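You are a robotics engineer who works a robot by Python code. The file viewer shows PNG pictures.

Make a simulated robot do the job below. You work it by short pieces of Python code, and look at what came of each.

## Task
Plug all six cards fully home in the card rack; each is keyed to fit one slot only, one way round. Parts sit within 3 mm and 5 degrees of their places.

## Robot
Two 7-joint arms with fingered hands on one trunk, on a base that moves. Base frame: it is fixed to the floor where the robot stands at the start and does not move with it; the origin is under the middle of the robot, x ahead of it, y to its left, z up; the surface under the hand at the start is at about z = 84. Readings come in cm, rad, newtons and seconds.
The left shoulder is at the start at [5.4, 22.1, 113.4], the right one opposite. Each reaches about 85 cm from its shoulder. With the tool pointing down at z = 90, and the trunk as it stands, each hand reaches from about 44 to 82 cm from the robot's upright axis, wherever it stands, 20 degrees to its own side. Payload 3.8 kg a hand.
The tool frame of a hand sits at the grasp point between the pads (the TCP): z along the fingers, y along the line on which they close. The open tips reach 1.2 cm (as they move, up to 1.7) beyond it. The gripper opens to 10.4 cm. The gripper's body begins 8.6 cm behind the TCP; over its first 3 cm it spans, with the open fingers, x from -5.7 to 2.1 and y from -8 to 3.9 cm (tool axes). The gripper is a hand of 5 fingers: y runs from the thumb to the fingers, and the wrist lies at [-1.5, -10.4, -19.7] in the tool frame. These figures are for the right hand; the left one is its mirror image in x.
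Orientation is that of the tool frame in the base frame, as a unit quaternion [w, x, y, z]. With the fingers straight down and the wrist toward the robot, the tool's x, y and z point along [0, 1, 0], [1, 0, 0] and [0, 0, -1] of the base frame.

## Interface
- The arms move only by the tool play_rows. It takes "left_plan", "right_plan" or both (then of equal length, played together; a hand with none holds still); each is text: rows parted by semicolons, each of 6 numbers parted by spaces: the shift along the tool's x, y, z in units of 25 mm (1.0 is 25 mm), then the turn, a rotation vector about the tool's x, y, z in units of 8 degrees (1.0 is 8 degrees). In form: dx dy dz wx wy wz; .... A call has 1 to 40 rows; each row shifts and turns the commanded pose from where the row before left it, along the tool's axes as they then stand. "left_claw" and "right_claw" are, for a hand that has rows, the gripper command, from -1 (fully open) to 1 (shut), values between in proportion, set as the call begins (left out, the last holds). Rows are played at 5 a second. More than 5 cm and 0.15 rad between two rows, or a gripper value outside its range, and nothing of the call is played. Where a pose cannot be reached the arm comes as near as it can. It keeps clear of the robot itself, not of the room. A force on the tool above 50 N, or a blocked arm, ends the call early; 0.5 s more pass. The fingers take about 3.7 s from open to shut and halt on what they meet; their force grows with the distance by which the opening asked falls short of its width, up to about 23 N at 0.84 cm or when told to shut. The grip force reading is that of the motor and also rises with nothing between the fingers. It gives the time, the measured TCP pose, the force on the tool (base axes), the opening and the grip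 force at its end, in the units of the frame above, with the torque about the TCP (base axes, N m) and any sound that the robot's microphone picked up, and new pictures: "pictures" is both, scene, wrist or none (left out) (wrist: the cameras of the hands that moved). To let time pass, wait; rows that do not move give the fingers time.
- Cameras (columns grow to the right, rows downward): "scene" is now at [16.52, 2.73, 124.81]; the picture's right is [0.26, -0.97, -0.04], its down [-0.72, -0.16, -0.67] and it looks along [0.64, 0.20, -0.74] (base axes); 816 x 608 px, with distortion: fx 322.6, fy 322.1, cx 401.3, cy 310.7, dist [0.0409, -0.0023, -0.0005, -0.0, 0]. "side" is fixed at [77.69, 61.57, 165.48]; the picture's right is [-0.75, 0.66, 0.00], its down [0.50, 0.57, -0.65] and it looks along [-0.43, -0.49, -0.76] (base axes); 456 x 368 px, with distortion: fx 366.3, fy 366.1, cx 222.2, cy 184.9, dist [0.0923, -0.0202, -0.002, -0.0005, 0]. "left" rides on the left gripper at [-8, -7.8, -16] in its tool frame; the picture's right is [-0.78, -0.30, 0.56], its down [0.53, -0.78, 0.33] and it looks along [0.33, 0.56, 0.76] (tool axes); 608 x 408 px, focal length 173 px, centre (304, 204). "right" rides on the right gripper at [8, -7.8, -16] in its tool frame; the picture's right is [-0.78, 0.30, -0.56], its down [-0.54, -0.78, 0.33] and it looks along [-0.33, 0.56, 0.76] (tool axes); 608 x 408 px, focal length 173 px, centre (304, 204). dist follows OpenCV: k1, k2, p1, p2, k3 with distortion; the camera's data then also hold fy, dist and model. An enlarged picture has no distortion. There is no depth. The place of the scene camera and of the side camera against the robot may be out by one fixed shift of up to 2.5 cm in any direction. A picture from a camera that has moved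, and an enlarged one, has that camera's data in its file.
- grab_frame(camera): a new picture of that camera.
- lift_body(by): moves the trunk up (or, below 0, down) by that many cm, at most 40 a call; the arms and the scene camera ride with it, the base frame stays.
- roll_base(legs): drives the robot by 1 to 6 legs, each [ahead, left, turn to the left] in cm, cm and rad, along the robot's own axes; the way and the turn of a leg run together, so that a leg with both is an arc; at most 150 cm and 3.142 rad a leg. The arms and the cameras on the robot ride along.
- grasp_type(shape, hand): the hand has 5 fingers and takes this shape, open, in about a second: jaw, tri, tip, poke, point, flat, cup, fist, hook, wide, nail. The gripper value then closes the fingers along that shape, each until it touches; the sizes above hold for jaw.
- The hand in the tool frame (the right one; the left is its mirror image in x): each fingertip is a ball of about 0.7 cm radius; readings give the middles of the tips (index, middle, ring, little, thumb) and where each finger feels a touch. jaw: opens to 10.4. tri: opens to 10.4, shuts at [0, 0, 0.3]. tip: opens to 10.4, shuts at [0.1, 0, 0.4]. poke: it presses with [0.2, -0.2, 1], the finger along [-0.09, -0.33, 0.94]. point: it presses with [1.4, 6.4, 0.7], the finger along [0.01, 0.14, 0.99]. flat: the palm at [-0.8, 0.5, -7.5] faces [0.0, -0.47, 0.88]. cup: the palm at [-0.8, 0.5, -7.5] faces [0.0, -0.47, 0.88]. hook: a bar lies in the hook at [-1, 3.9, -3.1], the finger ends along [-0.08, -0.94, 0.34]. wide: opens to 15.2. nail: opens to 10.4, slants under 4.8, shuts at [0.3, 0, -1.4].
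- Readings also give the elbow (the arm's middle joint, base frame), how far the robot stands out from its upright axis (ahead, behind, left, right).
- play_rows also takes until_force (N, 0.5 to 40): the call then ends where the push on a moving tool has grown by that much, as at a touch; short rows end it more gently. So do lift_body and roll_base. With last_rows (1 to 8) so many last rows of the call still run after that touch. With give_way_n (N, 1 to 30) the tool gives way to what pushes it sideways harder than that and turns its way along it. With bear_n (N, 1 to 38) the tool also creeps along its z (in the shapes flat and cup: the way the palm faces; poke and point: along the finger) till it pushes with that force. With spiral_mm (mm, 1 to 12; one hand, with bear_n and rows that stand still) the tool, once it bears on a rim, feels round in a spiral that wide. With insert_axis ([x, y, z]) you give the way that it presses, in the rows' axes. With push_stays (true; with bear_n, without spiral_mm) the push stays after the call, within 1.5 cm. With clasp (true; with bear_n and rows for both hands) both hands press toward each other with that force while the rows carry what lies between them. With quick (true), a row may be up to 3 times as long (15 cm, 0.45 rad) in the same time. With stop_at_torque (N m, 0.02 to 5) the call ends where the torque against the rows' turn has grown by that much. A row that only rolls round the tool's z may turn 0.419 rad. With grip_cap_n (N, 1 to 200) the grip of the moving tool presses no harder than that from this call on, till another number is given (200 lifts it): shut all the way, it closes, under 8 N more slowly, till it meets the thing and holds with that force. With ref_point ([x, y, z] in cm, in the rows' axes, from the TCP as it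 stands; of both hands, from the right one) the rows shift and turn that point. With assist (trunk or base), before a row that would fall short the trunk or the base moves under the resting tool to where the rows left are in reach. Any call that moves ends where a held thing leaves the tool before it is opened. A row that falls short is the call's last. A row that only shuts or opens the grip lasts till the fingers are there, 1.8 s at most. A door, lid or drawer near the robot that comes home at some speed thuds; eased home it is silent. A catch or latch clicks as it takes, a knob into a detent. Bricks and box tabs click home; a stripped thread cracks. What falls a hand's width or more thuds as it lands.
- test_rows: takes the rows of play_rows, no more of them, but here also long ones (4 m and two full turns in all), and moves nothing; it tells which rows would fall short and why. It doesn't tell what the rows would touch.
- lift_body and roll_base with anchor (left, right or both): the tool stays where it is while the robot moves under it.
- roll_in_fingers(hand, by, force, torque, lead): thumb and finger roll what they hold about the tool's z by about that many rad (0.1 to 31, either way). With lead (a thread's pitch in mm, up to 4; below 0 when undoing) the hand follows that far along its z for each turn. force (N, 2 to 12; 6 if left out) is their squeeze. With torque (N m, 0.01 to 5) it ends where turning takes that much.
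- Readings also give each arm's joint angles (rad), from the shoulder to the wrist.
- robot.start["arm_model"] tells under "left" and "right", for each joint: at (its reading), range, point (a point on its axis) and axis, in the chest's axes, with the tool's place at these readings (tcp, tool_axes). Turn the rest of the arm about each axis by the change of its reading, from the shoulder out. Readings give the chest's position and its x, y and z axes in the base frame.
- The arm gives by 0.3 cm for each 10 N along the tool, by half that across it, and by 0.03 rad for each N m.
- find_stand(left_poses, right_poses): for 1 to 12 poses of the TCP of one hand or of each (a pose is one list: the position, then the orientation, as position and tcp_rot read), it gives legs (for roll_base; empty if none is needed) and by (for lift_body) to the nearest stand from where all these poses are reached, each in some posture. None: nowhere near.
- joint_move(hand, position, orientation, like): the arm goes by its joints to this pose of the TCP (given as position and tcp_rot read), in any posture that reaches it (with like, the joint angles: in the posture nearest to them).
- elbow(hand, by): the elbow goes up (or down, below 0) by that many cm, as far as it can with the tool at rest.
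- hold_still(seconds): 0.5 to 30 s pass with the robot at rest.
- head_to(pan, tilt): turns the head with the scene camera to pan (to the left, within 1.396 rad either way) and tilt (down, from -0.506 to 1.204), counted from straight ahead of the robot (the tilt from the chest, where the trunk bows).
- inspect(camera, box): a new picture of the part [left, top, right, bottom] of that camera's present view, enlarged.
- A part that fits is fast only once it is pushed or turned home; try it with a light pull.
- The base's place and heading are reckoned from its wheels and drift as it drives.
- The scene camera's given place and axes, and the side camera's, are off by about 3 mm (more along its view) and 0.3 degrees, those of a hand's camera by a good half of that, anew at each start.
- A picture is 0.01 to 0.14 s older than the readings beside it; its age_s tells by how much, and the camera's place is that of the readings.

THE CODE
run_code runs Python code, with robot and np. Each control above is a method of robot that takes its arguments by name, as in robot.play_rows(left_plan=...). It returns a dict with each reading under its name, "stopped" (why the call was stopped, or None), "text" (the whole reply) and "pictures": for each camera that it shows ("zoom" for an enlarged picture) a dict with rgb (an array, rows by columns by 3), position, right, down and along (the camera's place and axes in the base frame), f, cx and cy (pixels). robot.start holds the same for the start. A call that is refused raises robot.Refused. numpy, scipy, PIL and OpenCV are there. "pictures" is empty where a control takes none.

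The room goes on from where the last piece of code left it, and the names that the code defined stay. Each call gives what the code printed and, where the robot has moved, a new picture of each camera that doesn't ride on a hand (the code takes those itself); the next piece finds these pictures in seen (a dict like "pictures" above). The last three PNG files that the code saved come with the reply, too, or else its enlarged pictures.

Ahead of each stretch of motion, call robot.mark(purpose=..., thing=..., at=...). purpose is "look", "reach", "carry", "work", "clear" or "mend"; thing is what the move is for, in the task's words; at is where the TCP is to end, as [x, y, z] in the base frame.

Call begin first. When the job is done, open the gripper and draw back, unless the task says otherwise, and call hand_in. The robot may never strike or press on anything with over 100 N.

Request:
begin()

```text
The code runs in /workdir/runs/start0.
t: 0.0
left_position: [34.9, 50.34, 108.01]
left_tcp_rot: [0.001, 0.707, 0.707, 0.0]
left_contact_force: [-0.5, 0.3, -0.1]
left_ft_torque: [0.0, 0.01, 0.03]
left_gripper_width: 10.39
left_finger_force: 0.0
left_shape: jaw
left_fingertips: [[-0.62, 5.74, 0.19], [1.07, 5.9, 0.43], [2.76, 6.04, 0.02], [4.29, 5.77, -1.81], [-0.02, -5.85, 0.17]]
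left_joint angles: [1.45, 2.131, -0.976, 2.023, 1.883, -1.178, -0.026]
left_elbow: [-6.9, 48.14, 118.75]
right_position: [42.57, 5.97, 113.0]
right_tcp_rot: [0.001, 0.707, 0.708, 0.0]
right_contact_force: [-0.1, 1.1, -0.1]
right_ft_torque: [-0.02, -0.02, 0.01]
right_gripper_width: 10.35
right_finger_force: 0.0
right_shape: jaw
right_fingertips: [[0.64, 5.75, 0.24], [-1.04, 5.87, 0.48], [-2.8, 5.86, -0.07], [-4.36, 5.75, -1.88], [-0.04, -5.92, 0.24]]
right_joint angles: [2.21, 0.298, -1.438, 1.838, -1.698, 1.693, -1.62]
right_elbow: [30.65, -27.75, 127.52]
trunk travel left (down, up): [-21.3, 24.3]
robot x, y, heading: [-0.12, 0.34, -0.0]
stands out: [50.2, 33.1, 56.5, 33.3]
chest position: [1.5, 0.08, 114.0]
chest axes: [[0.9879, 0.0, -0.155], [0.0, 1.0, -0.0001], [0.155, 0.0001, 0.9879]]
head pan, tilt: [0.262, 0.682]
at 0 s; pictures: scene, side
```

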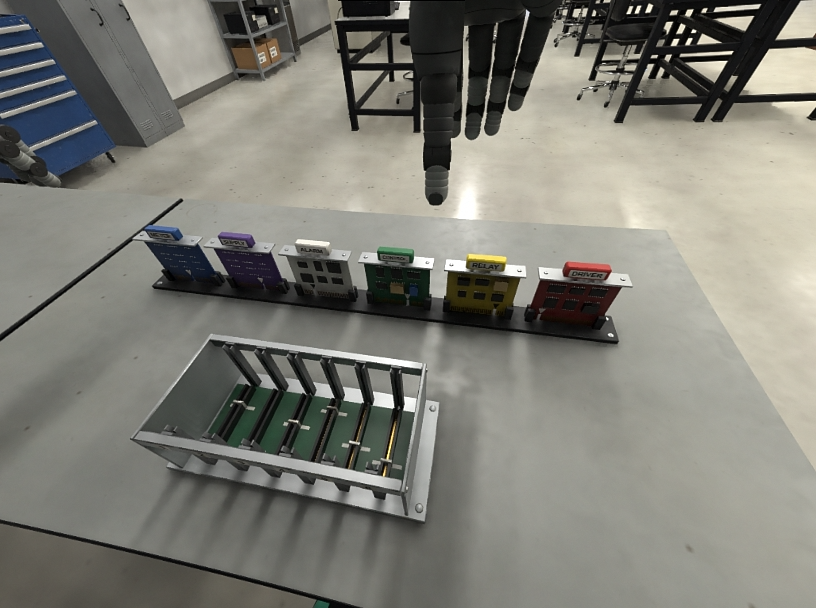

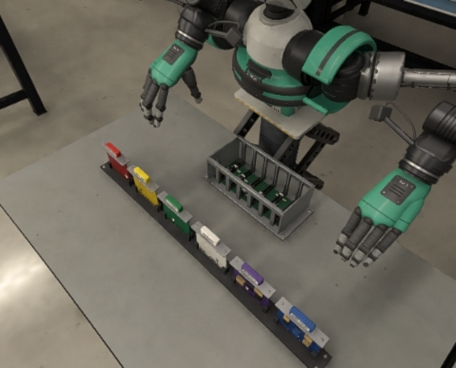

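```python
from PIL import Image
print(robot.start.keys())
print(robot.start['arm_model'])
for k,v in robot.start['pictures'].items():
    print(k,{a:b for a,b in v.items() if a!='rgb'})
def zoom(cam,box,name):
    r=robot.inspect(camera=cam,box=box)
    p=r['pictures']['zoom']
    Image.fromarray(p['rgb']).save(name+'.png')
    print(name,p['rgb'].shape,{a:b for a,b in p.items() if a!='rgb'})
    return p
Z={}
Z['rack']=zoom('scene',[120,310,450,540],'rack')
Z['c1']=zoom('scene',[130,210,370,320],'c1')
Z['c2']=zoom('scene',[350,230,640,350],'c2')
```

```text
dict_keys(['stopped', 'text', 't', 'left_position', 'left_tcp_rot', 'left_contact_force', 'left_ft_torque', 'left_gripper_width', 'left_finger_force', 'left_shape', 'left_fingertips', 'left_joint angles', 'left_elbow', 'right_position', 'right_tcp_rot', 'right_contact_force', 'right_ft_torque', 'right_gripper_width', 'right_finger_force', 'right_shape', 'right_fingertips', 'right_joint angles', 'right_elbow', 'trunk travel left (down, up)', 'robot x, y, heading', 'stands out', 'chest position', 'chest axes', 'head pan, tilt', 'pictures', 'arm_model'])
{'left': {'at': [1.45002, 2.13052, -0.97494, 2.02371, 1.88356, -1.17775, -0.02653], 'range': [[-1.15192, 2.96706], [-0.40143, 2.56563], [-2.56563, 2.56563], [0.03491, 2.51327], [-2.86234, 2.86234], [-2.00713, 2.00713], [-3.00197, 3.00197]], 'point': [[3.98, 15.19, 0.03], [3.98, 22.09, 0.03], [-0.64, 29.52, 0.59], [-9.16, 48.14, 3.29], [0.06, 51.22, 8.24], [20.52, 51.76, 17.1], [24.47, 51.76, 13.27]], 'axis': [[0.0, -1.0, -0.0001], [0.1204, -0.0001, 0.9927], [0.5272, -0.8473, -0.064], [0.3724, 0.2981, -0.8789], [-0.9175, -0.0244, -0.397], [0.0185, -0.9997, 0.0188], [-0.7184, -0.0002, 0.6956]], 'slides': [False, False, False, False, False, False, False], 'tcp': [33.9, 50.27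, -0.77], 'tool_axes': [[-0.0001, 1.0, 0.0002], [0.9879, 0.0, 0.1551], [0.1551, 0.0002, -0.9879]]}, 'right': {'at': [2.21028, 0.29775, -1.4378, 1.83748, -1.69786, 1.69245, -1.62036], 'range': [[-1.15192, 2.96706], [-0.40143, 2.56563], [-2.56563, 2.56563], [0.03491, 2.51327], [-2.86234, 2.86234], [-2.00713, 2.00713], [-3.00197, 3.00197]], 'point': [[3.98, -15.22, 0.02], [3.98, -22.13, 0.02], [10.7, -24.7, 5.02], [26.83, -27.89, 17.51], [28.58, -17.59, 20.62], [27.39, 4.52, 23.29], [31.33, 4.53, 19.46]], 'axis': [[0.0, -1.0, -0.0001], [0.5969, 0.0001, -0.8023], [0.767, -0.2935, 0.5706], [-0.6229, -0.1269, 0.772], [-0.0535, 0.9914, 0.1198], [-0.6953, 0.0492, -0.7171], [0.718, 0.0005, -0.6961]], 'slides': [False, False, False, False, False, False, False], 'tcp': [40.75, 6.03, 5.41], 'tool_axes': [[-0.0006, 1.0, 0.0001], [0.988, 0.0006, 0.1545], [0.1545, 0.0002, -0.988]]}}
scene {'position': array([ 16.52,   2.73, 124.81]), 'right': array([ 0.2551, -0.9661, -0.0399]), 'down': array([-0.7217, -0.1628, -0.6727]), 'along': array([ 0.6434,  0.2005, -0.7388]), 'f': 322.6, 'cx': 401.3, 'cy': 310.7, 'fy': 322.1, 'dist': array([ 0.0409, -0.0023, -0.0005, -0.    ,  0.    ]), 'model': 'radial', 'age_s': 0.018}
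right {'position': array([ 34.88,  14.  , 129.06]), 'right': array([ 0.2975, -0.7759,  0.5563]), 'down': array([-0.7766, -0.5356, -0.3317]), 'along': array([ 0.5553, -0.3333, -0.7619]), 'f': 172.6, 'cx': 304.0, 'cy': 204.0, 'age_s': 0.014}
left {'position': array([ 27.06,  42.38, 123.85]), 'right': array([-0.2965, -0.7764, -0.5562]), 'down': array([-0.7772,  0.5346, -0.3321]), 'along': array([ 0.5552,  0.3338, -0.7618]), 'f': 172.6, 'cx': 304.0, 'cy': 204.0, 'age_s': 0.03}
side {'position': array([ 77.69,  61.57, 165.48]), 'right': array([-0.7532,  0.6578,  0.    ]), 'down': array([ 0.5014,  0.574 , -0.6474]), 'along': array([-0.4259, -0.4876, -0.7621]), 'f': 366.3, 'cx': 222.2, 'cy': 184.9, 'fy': 366.1, 'dist': array([ 0.0923, -0.0202, -0.002 , -0.0005,  0.    ]), 'model': 'radial', 'age_s': 0.046}
rack (606, 816, 3) {'position': array([ 16.52,   2.73, 124.81]), 'right': array([ 0.2551, -0.9661, -0.0399]), 'down': array([-0.7217, -0.1628, -0.6727]), 'along': array([ 0.6434,  0.2005, -0.7388]), 'f': 816.9, 'cx': 692.7, 'cy': 18.3, 'age_s': 0.018}
c1 (606, 816, 3) {'position': array([ 16.52,   2.73, 124.81]), 'right': array([ 0.2551, -0.9661, -0.0399]), 'down': array([-0.7217, -0.1628, -0.6727]), 'along': array([ 0.6434,  0.2005, -0.7388]), 'f': 1129.1, 'cx': 924.8, 'cy': 462.0, 'age_s': 0.018}
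c2 (606, 816, 3) {'position': array([ 16.52,   2.73, 124.81]), 'right': array([ 0.2551, -0.9661, -0.0399]), 'down': array([-0.7217, -0.1628, -0.6727]), 'along': array([ 0.6434,  0.2005, -0.7388]), 'f': 923.7, 'cx': 146.5, 'cy': 361.7, 'age_s': 0.018}
at 0 s; pictures: rack.png, c1.png, c2.png
```

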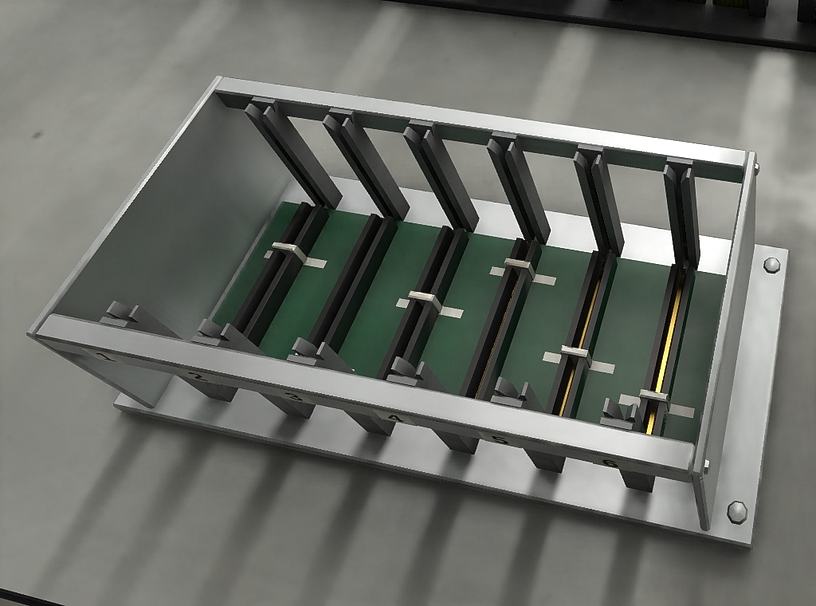

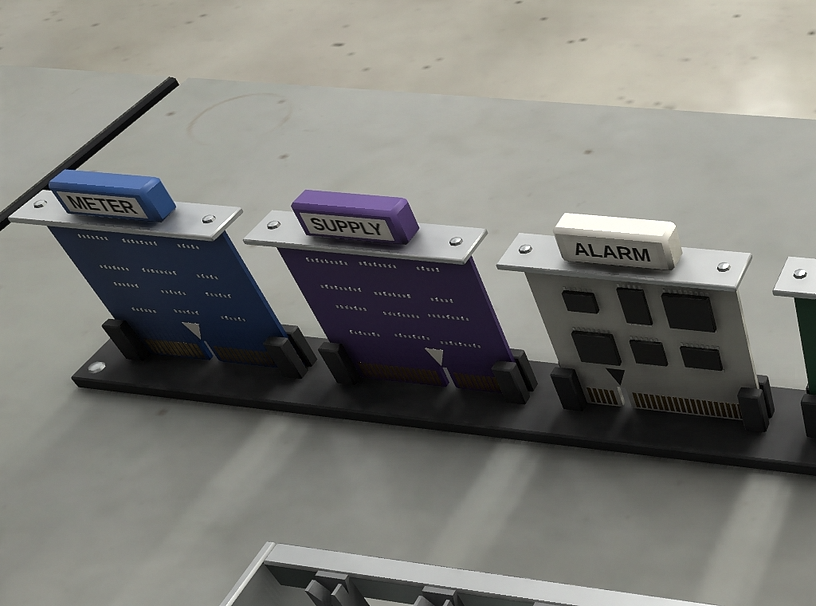

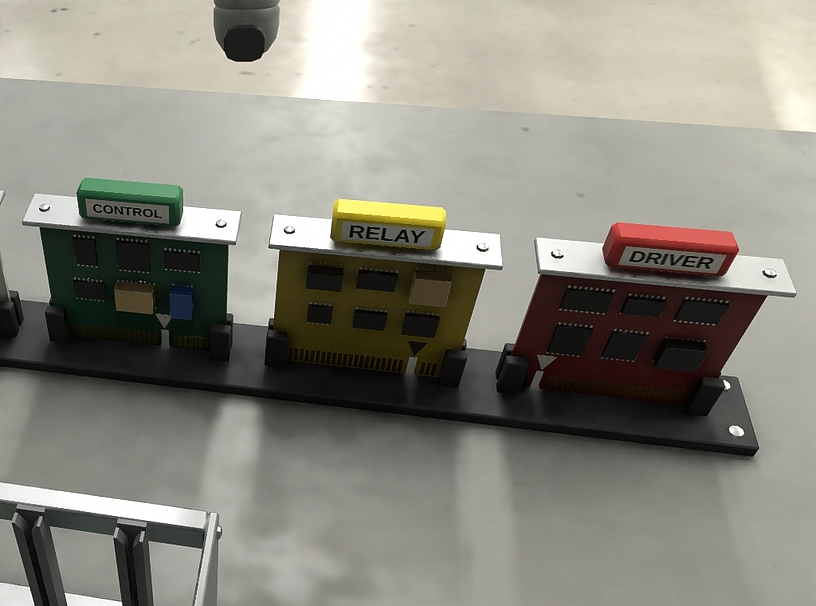

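```python
Z['r1']=zoom('scene',[125,325,305,480],'r1')
Z['r2']=zoom('scene',[270,350,450,530],'r2')
Z['sr']=zoom('side',[195,130,325,245],'sr')
```

```text
r1 (606, 816, 3) {'position': array([ 16.52,   2.73, 124.81]), 'right': array([ 0.2551, -0.9661, -0.0399]), 'down': array([-0.7217, -0.1628, -0.6727]), 'along': array([ 0.6434,  0.2005, -0.7388]), 'f': 1274.7, 'cx': 1126.8, 'cy': -55.6, 'age_s': 0.018}
r2 (606, 816, 3) {'position': array([ 16.52,   2.73, 124.81]), 'right': array([ 0.2551, -0.9661, -0.0399]), 'down': array([-0.7217, -0.1628, -0.6727]), 'along': array([ 0.6434,  0.2005, -0.7388]), 'f': 1105.4, 'cx': 547.8, 'cy': -134.1, 'age_s': 0.018}
sr (373, 456, 3) {'position': array([ 77.69,  61.57, 165.48]), 'right': array([-0.7532,  0.6578,  0.    ]), 'down': array([ 0.5014,  0.574 , -0.6474]), 'along': array([-0.4259, -0.4876, -0.7621]), 'f': 1189.5, 'cx': 106.3, 'cy': 177.6, 'age_s': 0.046}
at 0 s; pictures: r1.png, r2.png, sr.png
```

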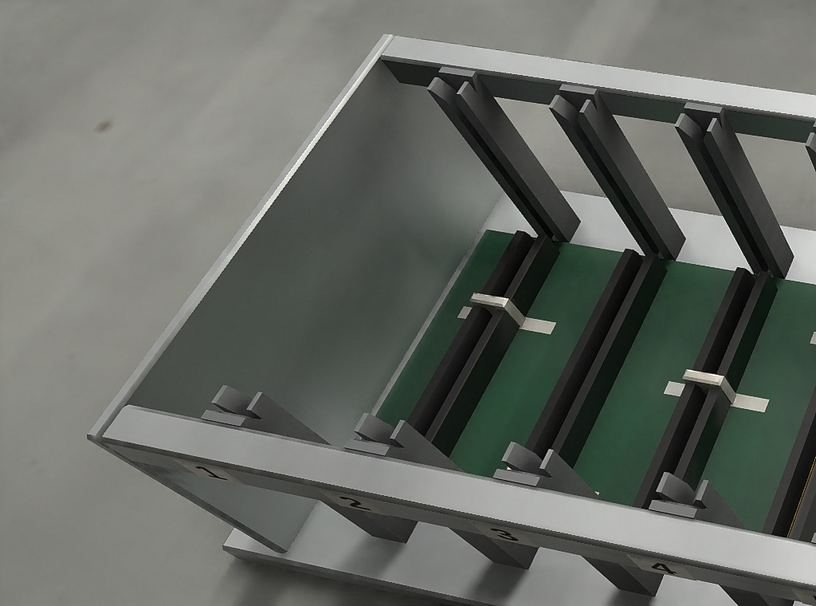

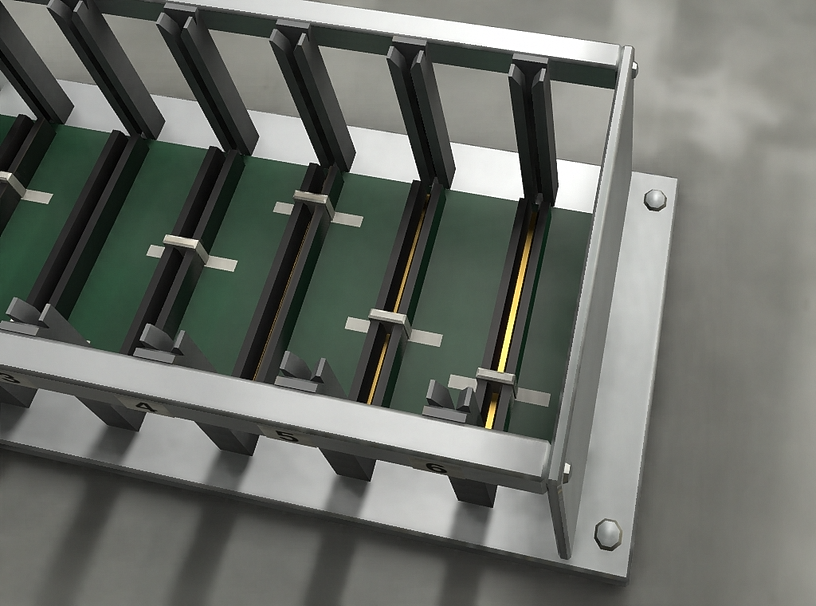

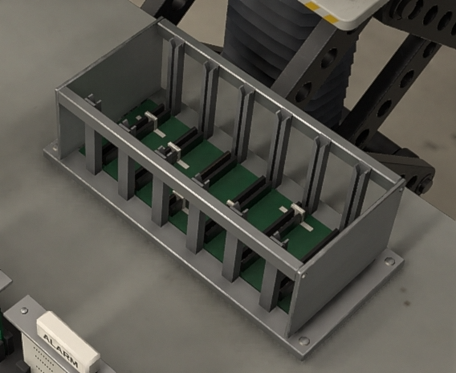

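```python
Image.fromarray(robot.start['pictures']['right']['rgb']).resize((1216,816),Image.LANCZOS).save('hr.png')
Image.fromarray(robot.start['pictures']['left']['rgb']).resize((1216,816),Image.LANCZOS).save('hl.png')
Z['sc']=zoom('side',[90,130,340,368],'sc')
```

```text
sc (373, 456, 3) {'position': array([ 77.69,  61.57, 165.48]), 'right': array([-0.7532,  0.6578,  0.    ]), 'down': array([ 0.5014,  0.574 , -0.6474]), 'along': array([-0.4259, -0.4876, -0.7621]), 'f': 581.5, 'cx': 238.9, 'cy': 86.8, 'age_s': 0.046}
at 0 s; pictures: hr.png, hl.png, sc.png
```

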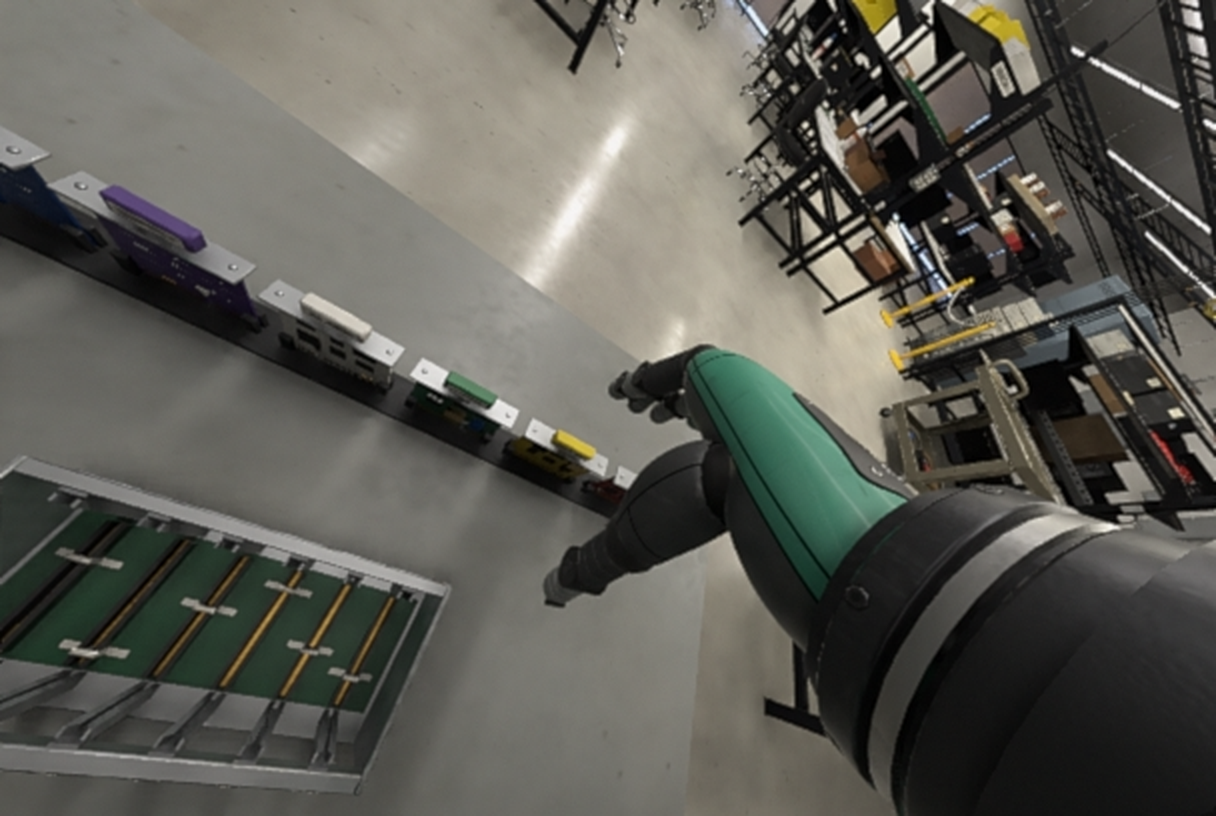

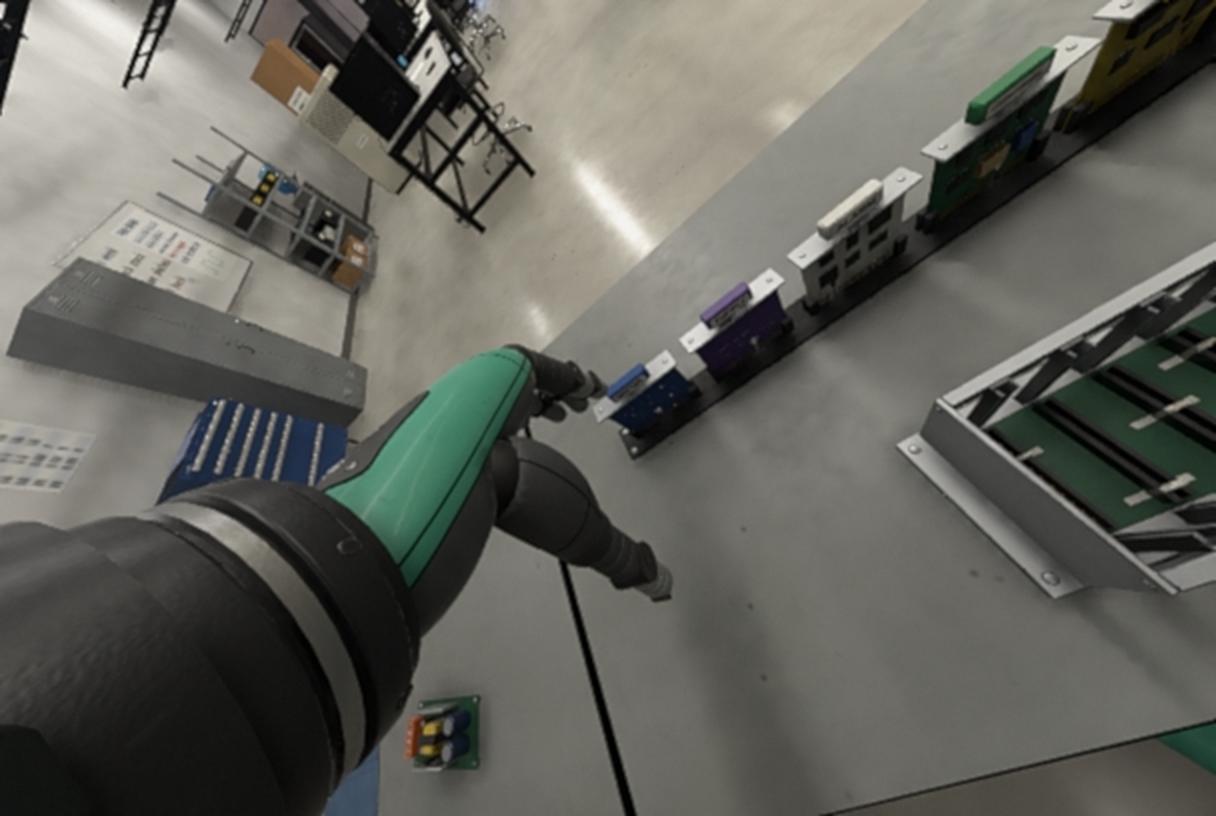

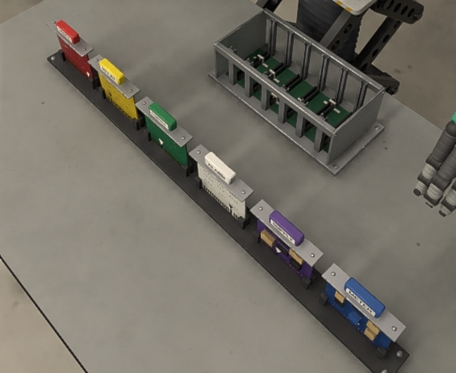

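```python
Z['hr_r']=zoom('right',[0,220,235,408],'hr_r')
Z['hl_r']=zoom('left',[430,110,608,310],'hl_r')
Z['hr_c']=zoom('right',[0,50,220,210],'hr_c')
```

```text
hr_r (408, 608, 3) {'position': array([ 34.88,  14.  , 129.06]), 'right': array([ 0.2975, -0.7759,  0.5563]), 'down': array([-0.7766, -0.5356, -0.3317]), 'along': array([ 0.5553, -0.3333, -0.7619]), 'f': 374.6, 'cx': 659.7, 'cy': -34.7, 'age_s': 0.014}
hl_r (408, 608, 3) {'position': array([ 27.06,  42.38, 123.85]), 'right': array([-0.2965, -0.7764, -0.5562]), 'down': array([-0.7772,  0.5346, -0.3321]), 'along': array([ 0.5552,  0.3338, -0.7618]), 'f': 352.1, 'cx': -12.2, 'cy': 191.8, 'age_s': 0.03}
hr_c (408, 608, 3) {'position': array([ 34.88,  14.  , 129.06]), 'right': array([ 0.2975, -0.7759,  0.5563]), 'down': array([-0.7766, -0.5356, -0.3317]), 'along': array([ 0.5553, -0.3333, -0.7619]), 'f': 440.1, 'cx': 775.2, 'cy': 392.7, 'age_s': 0.014}
at 0 s; pictures: hr_r.png, hl_r.png, hr_c.png
```

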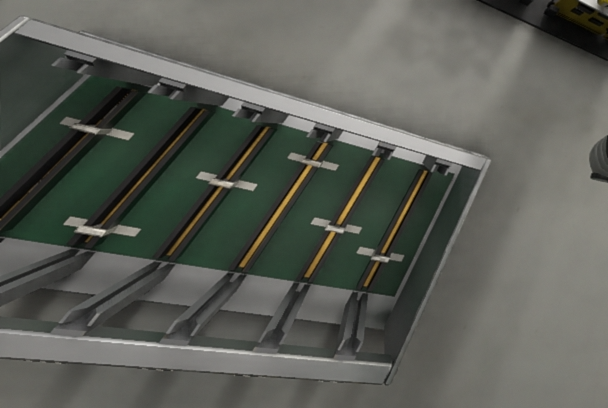

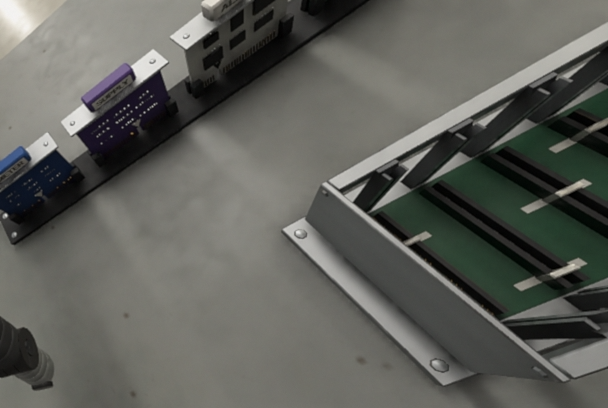

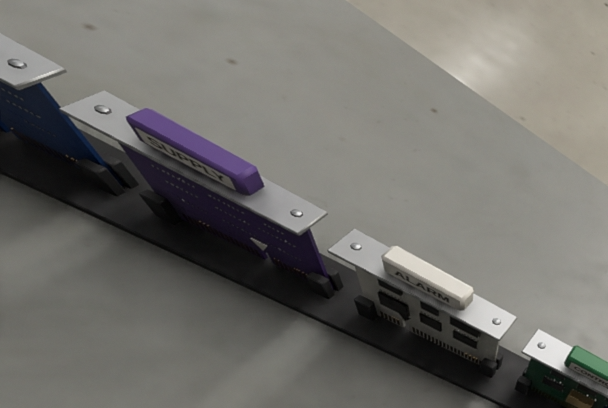

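```python
import cv2, time
from scipy.optimize import least_squares
from scipy.spatial.transform import Rotation as Rot
SZ={'scene':(816,608),'side':(456,368),'left':(608,408),'right':(608,408)}
def mosaic(cam,box,k=5):
    W,H=SZ[cam]
    tw,th=W/k,H/k
    nx=max(1,int(np.ceil((box[2]-box[0])/(tw*0.92)))); ny=max(1,int(np.ceil((box[3]-box[1])/(th*0.92))))
    xs=np.linspace(box[0],box[2]-tw,nx) if nx>1 else [(box[0]+box[2]-tw)/2]
    ys=np.linspace(box[1],box[3]-th,ny) if ny>1 else [(box[1]+box[3]-th)/2]
    tiles=[]
    for y in ys:
        for x in xs:
            x0=min(max(0,x),W-tw);y0=min(max(0,y),H-th)
            tiles.append(robot.inspect(camera=cam,box=[int(x0),int(y0),int(x0+tw),int(y0+th)])['pictures']['zoom'])
    f=np.mean([t['f'] for t in tiles])
    u0=min((0-t['cx'])/t['f'] for t in tiles);u1=max((t['rgb'].shape[1]-t['cx'])/t['f'] for t in tiles)
    v0=min((0-t['cy'])/t['f'] for t in tiles);v1=max((t['rgb'].shape[0]-t['cy'])/t['f'] for t in tiles)
    w,h=int((u1-u0)*f),int((v1-v0)*f)
    cx,cy=-u0*f,-v0*f
    out=np.zeros((h,w,3),np.uint8)
    for t in tiles:
        s=f/t['f']
        A=np.array([[s,0,cx-s*t['cx']],[0,s,cy-s*t['cy']]])
        im=cv2.warpAffine(t['rgb'],A,(w,h),flags=cv2.INTER_CUBIC)
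        m=np.zeros(t['rgb'].shape[:2],np.uint8);m[2:-2,2:-2]=255
        m=cv2.warpAffine(m,A,(w,h))>250
        out[m]=im[m]
    t=tiles[0]
    return dict(rgb=out,position=np.array(t['position']),right=np.array(t['right']),down=np.array(t['down']),along=np.array(t['along']),f=f,cx=cx,cy=cy,cam=cam)
t0=time.time()
M={}
M['scene']=mosaic('scene',[110,150,650,540],5)
print(time.time()-t0)
M['side']=mosaic('side',[90,120,345,368],5)
M['right']=mosaic('right',[0,50,340,408],5)
M['left']=mosaic('left',[280,0,608,320],5)
print(time.time()-t0)
for k,v in M.items(): print(k,v['rgb'].shape,v['f'],v['cx'],v['cy'])
for k in ['scene','right','left']:
    Image.fromarray(M[k]['rgb']).save('m_'+k+'.png')
```

```text
23.14257049560547
52.364173412323
scene (1934, 2670, 3) 1618.68125 1438.0468247937476 800.3185979552873
side (1243, 1272, 3) 1848.26875 659.104102380058 329.89348599695165
right (1788, 1697, 3) 861.3399999999999 1517.0736888681881 770.6199302487793
left (1596, 1639, 3) 861.253333333333 122.74965999068463 1017.953178830854
at 0 s; pictures: m_right.png, m_left.png
```

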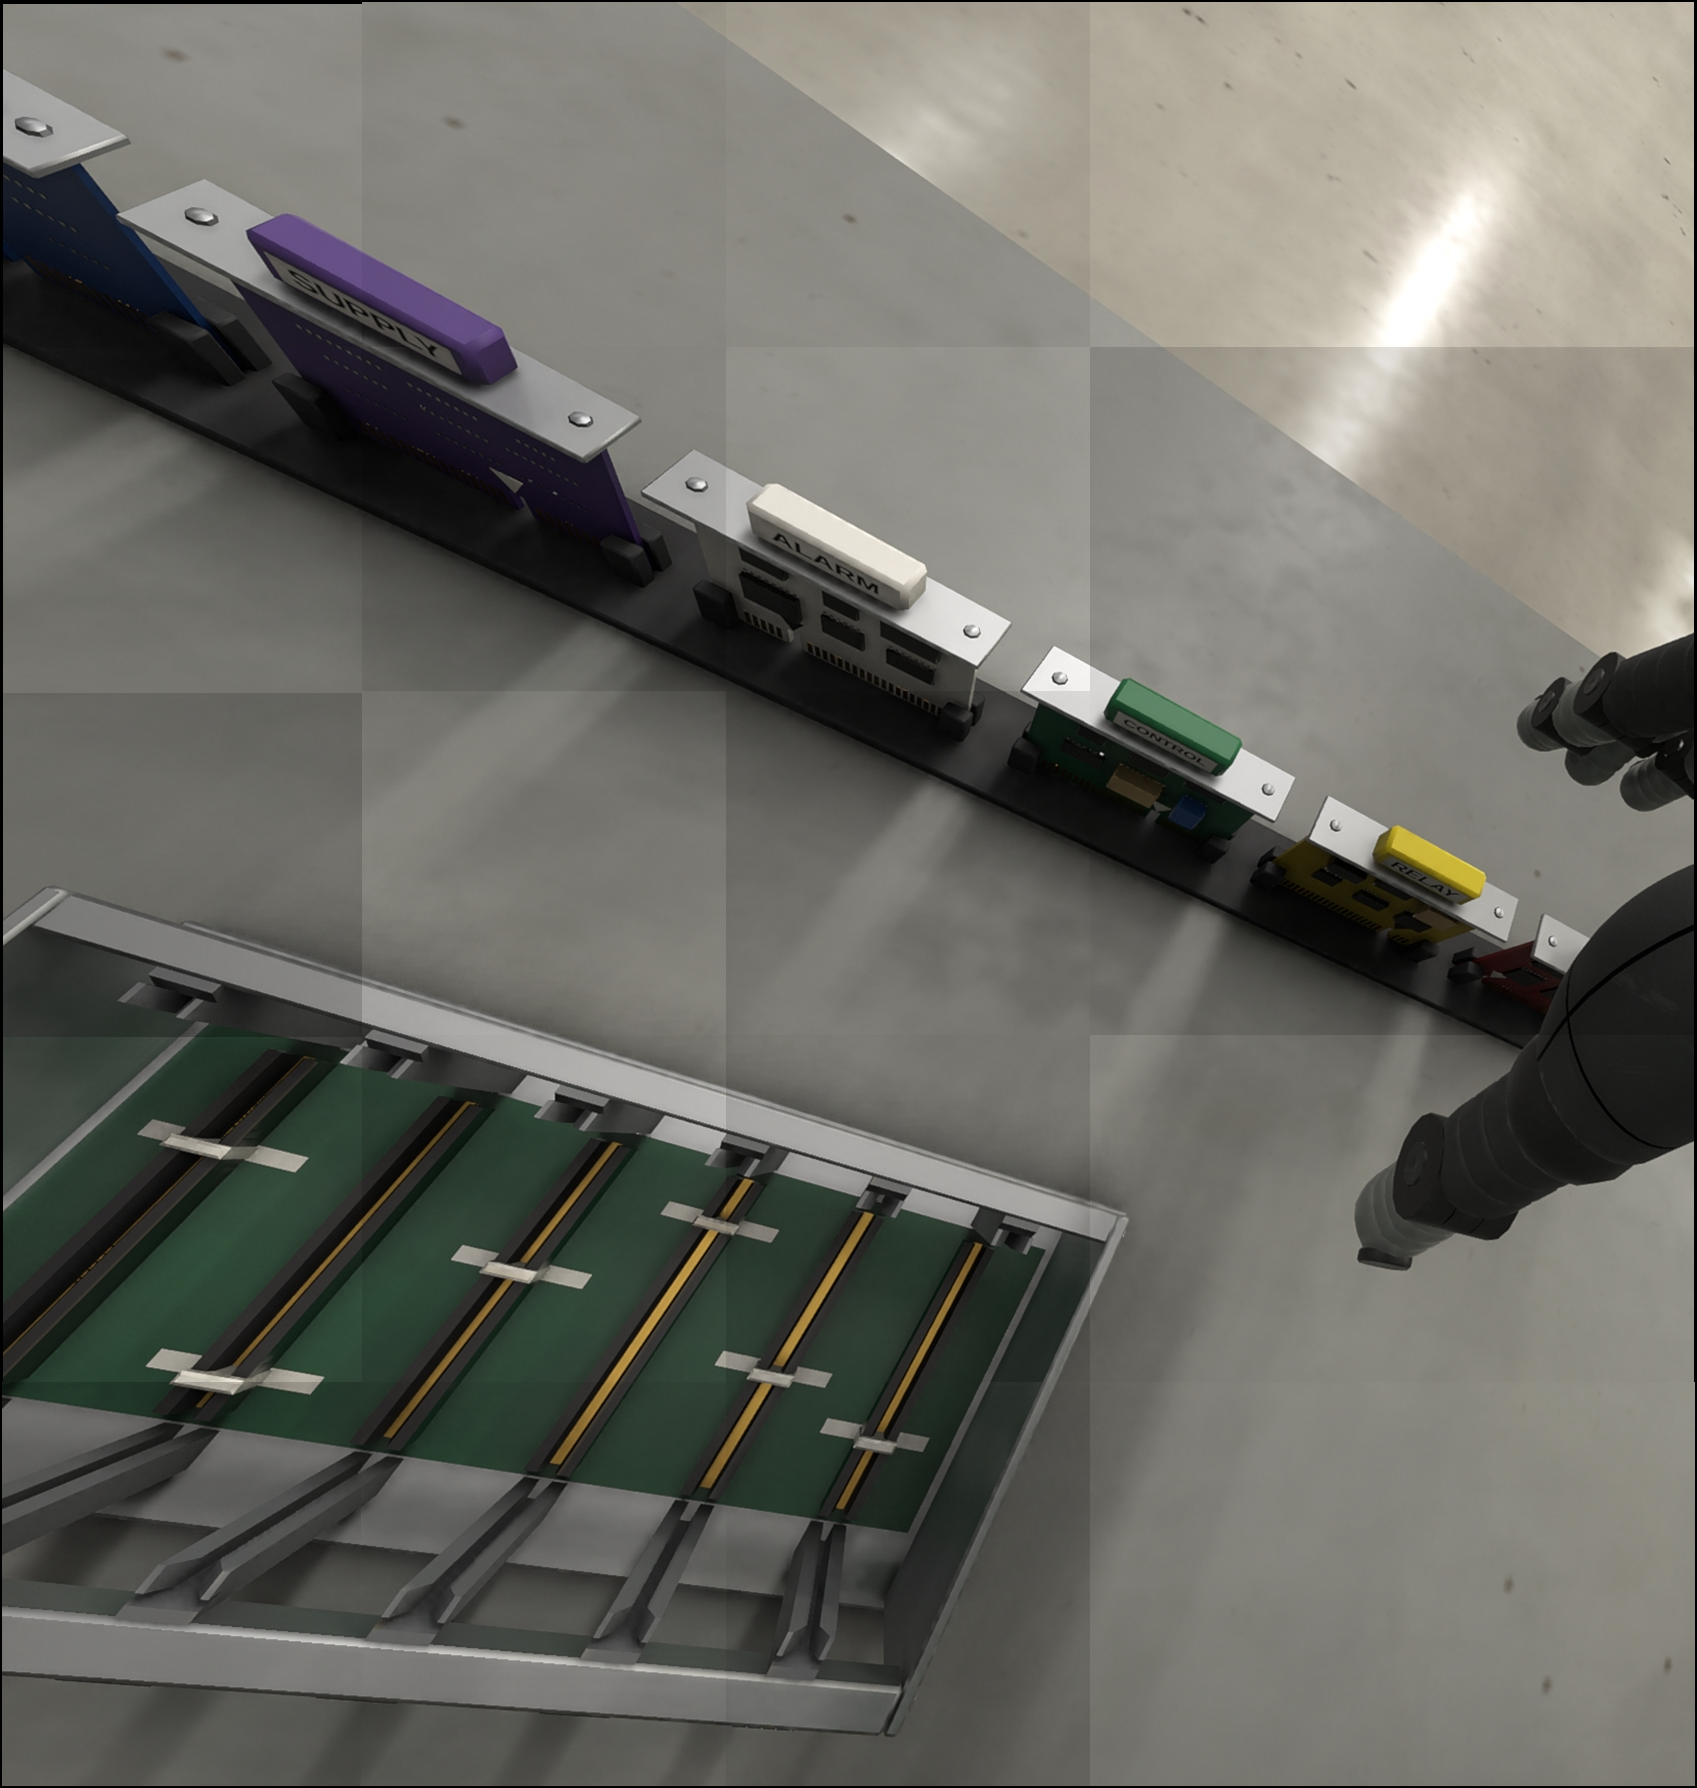

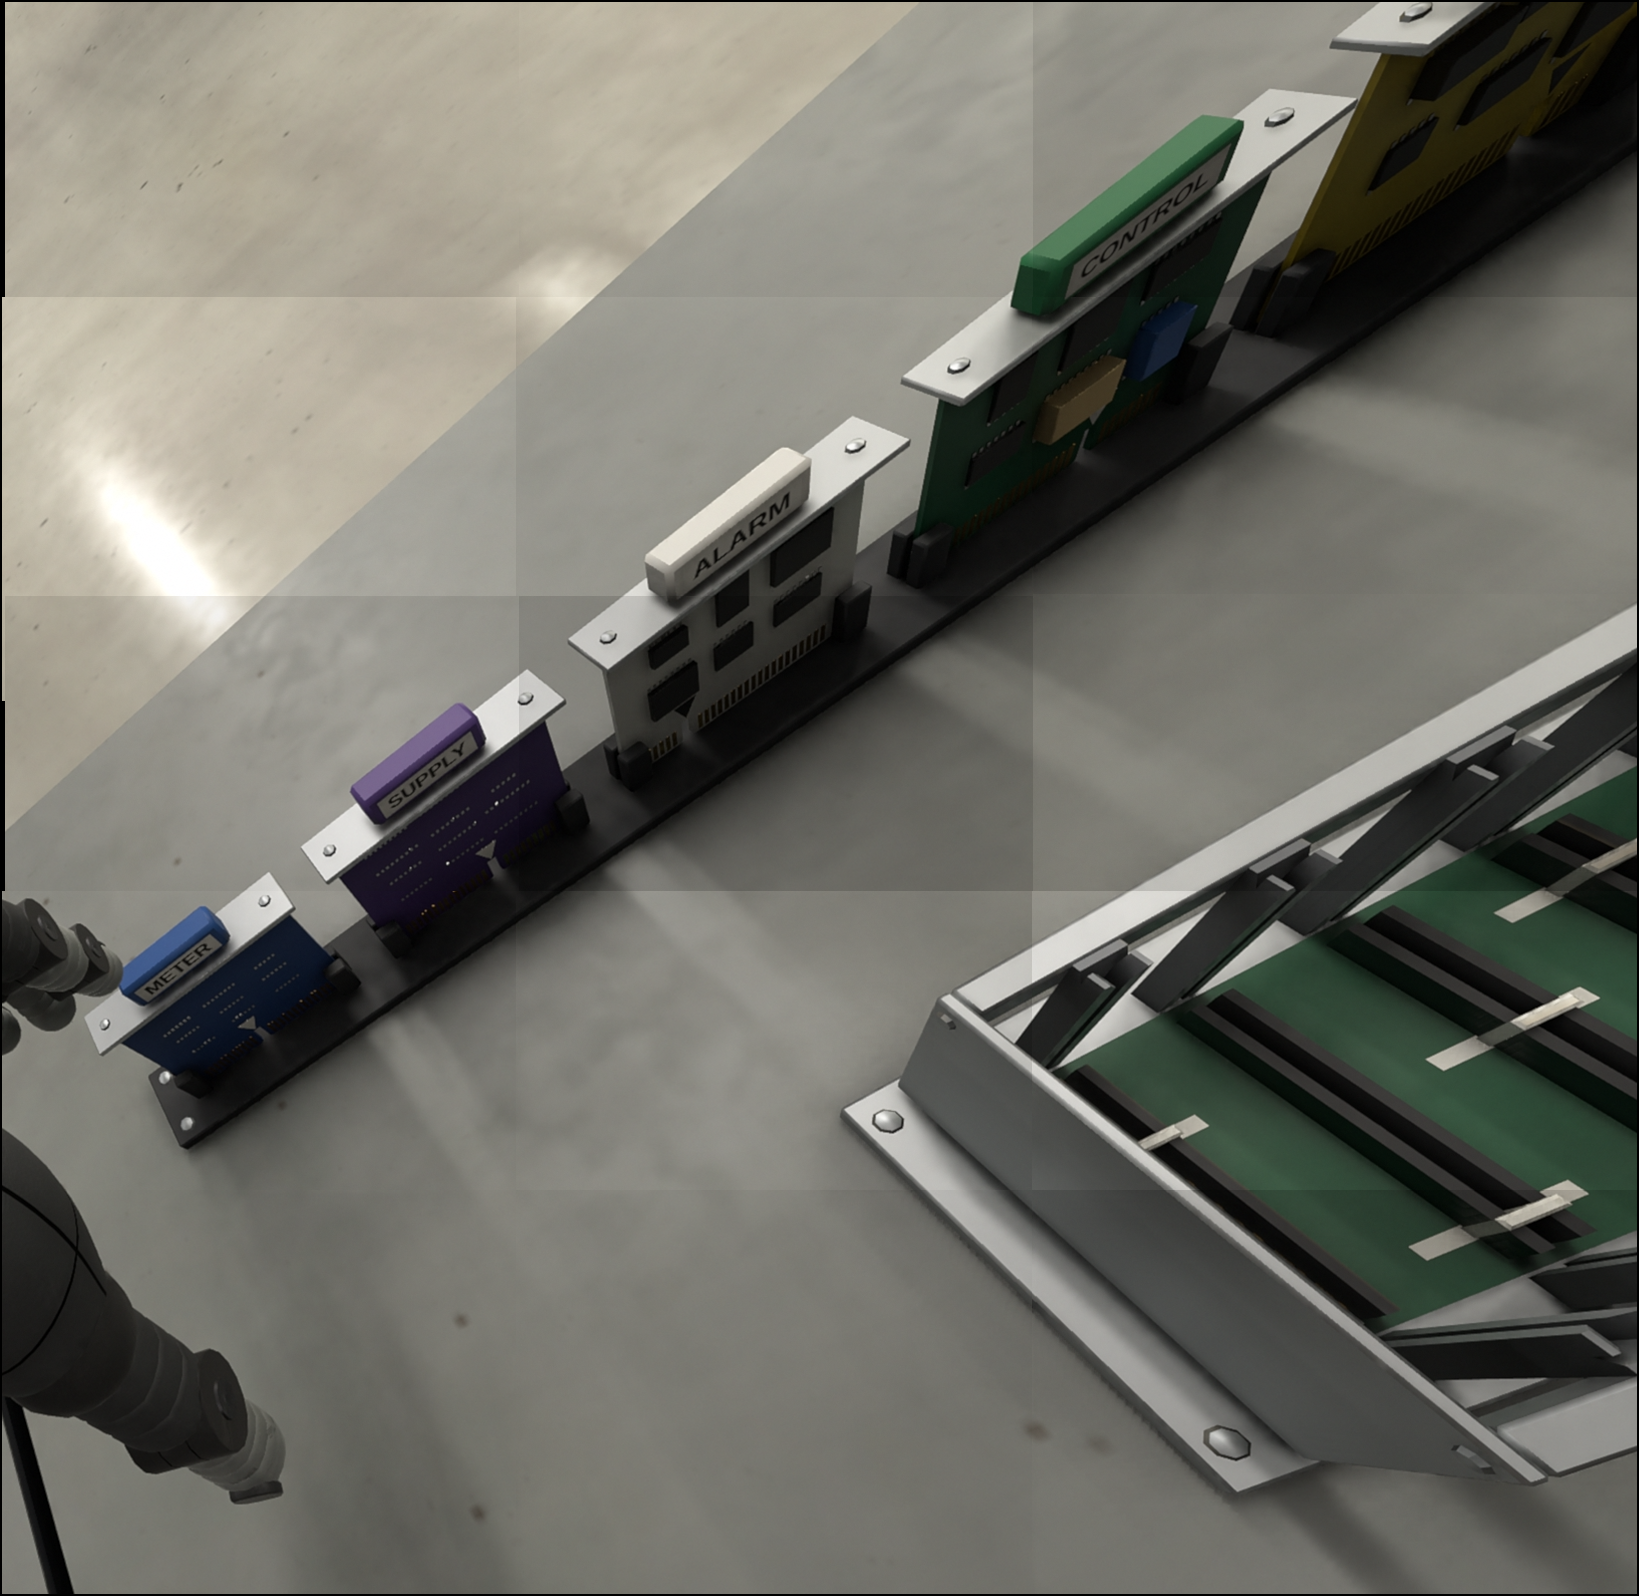

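```python
Image.fromarray(M['scene']['rgb'][300:1000,0:1400]).save('a.png')
Image.fromarray(M['scene']['rgb'][300:1000,1200:2670]).save('b.png')
Image.fromarray(M['scene']['rgb'][900:1934,0:1700]).save('c.png')
```

```text
at 0 s; pictures: a.png, b.png, c.png
```

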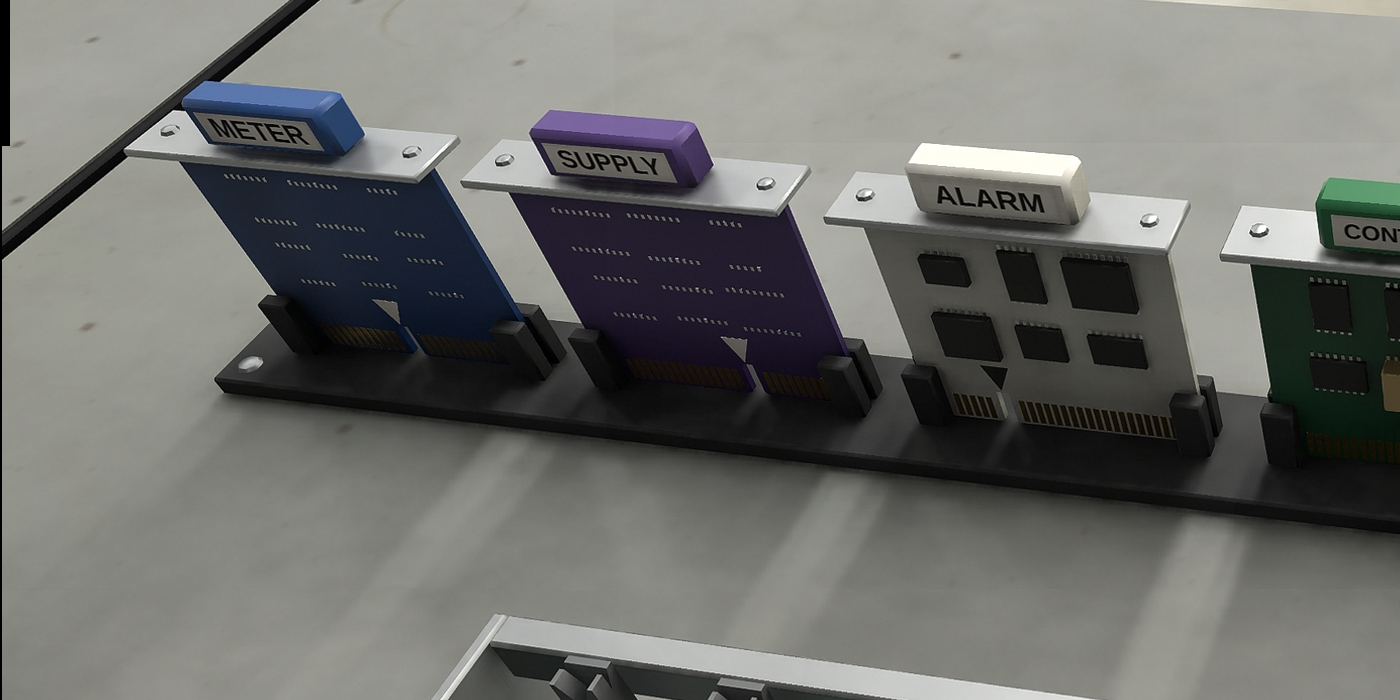

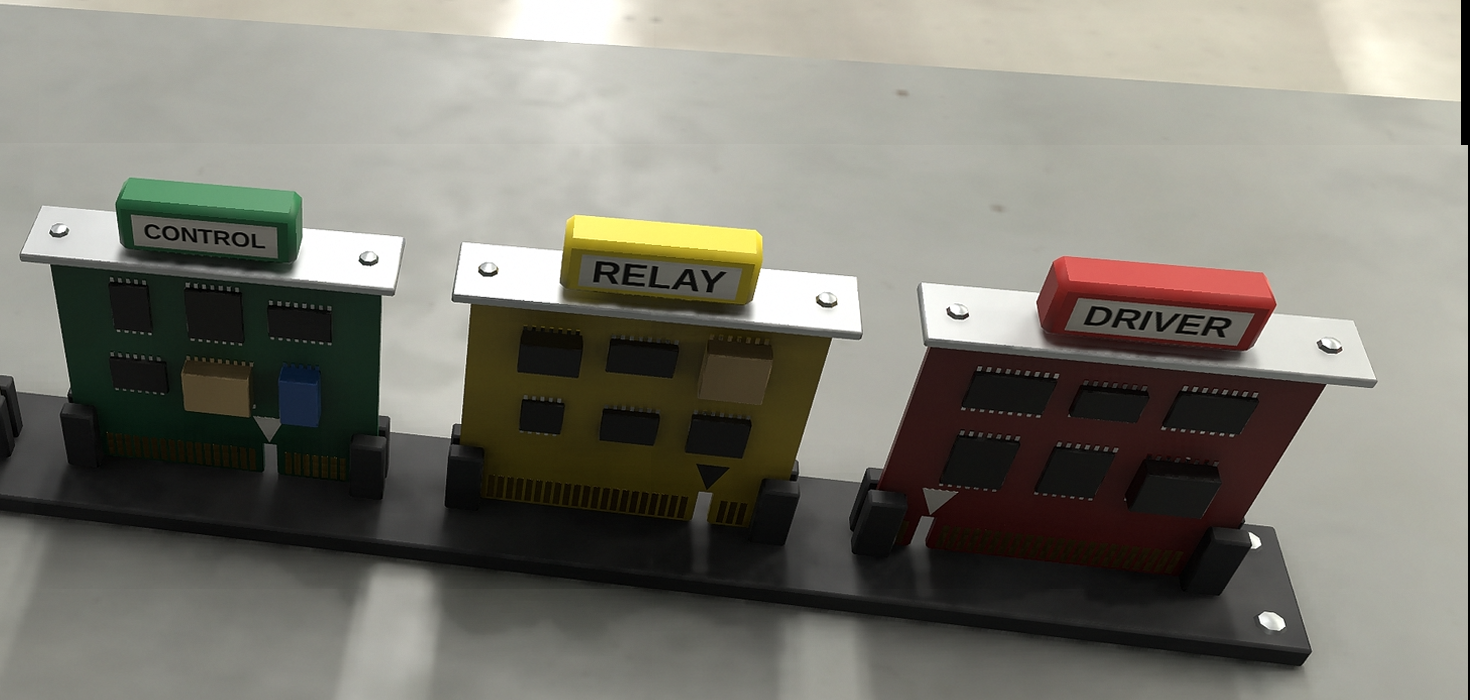

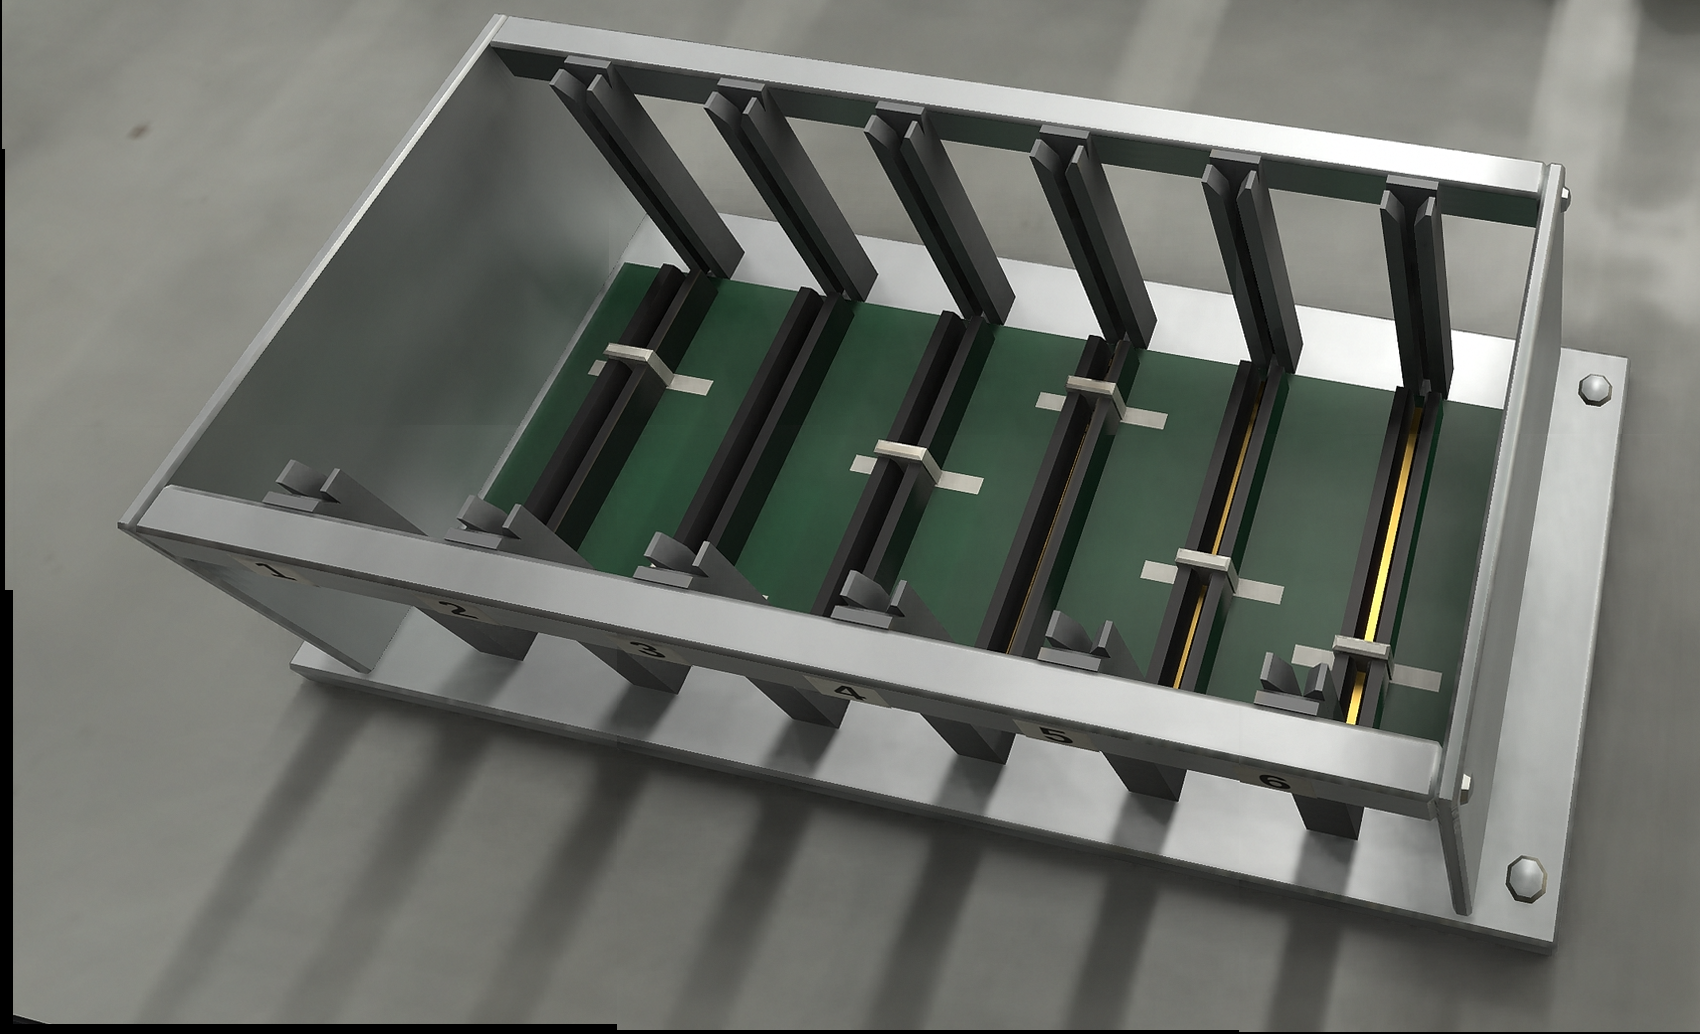

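```python
Image.fromarray(M['side']['rgb']).save('d.png')
```

```text
at 0 s; pictures: d.png
```

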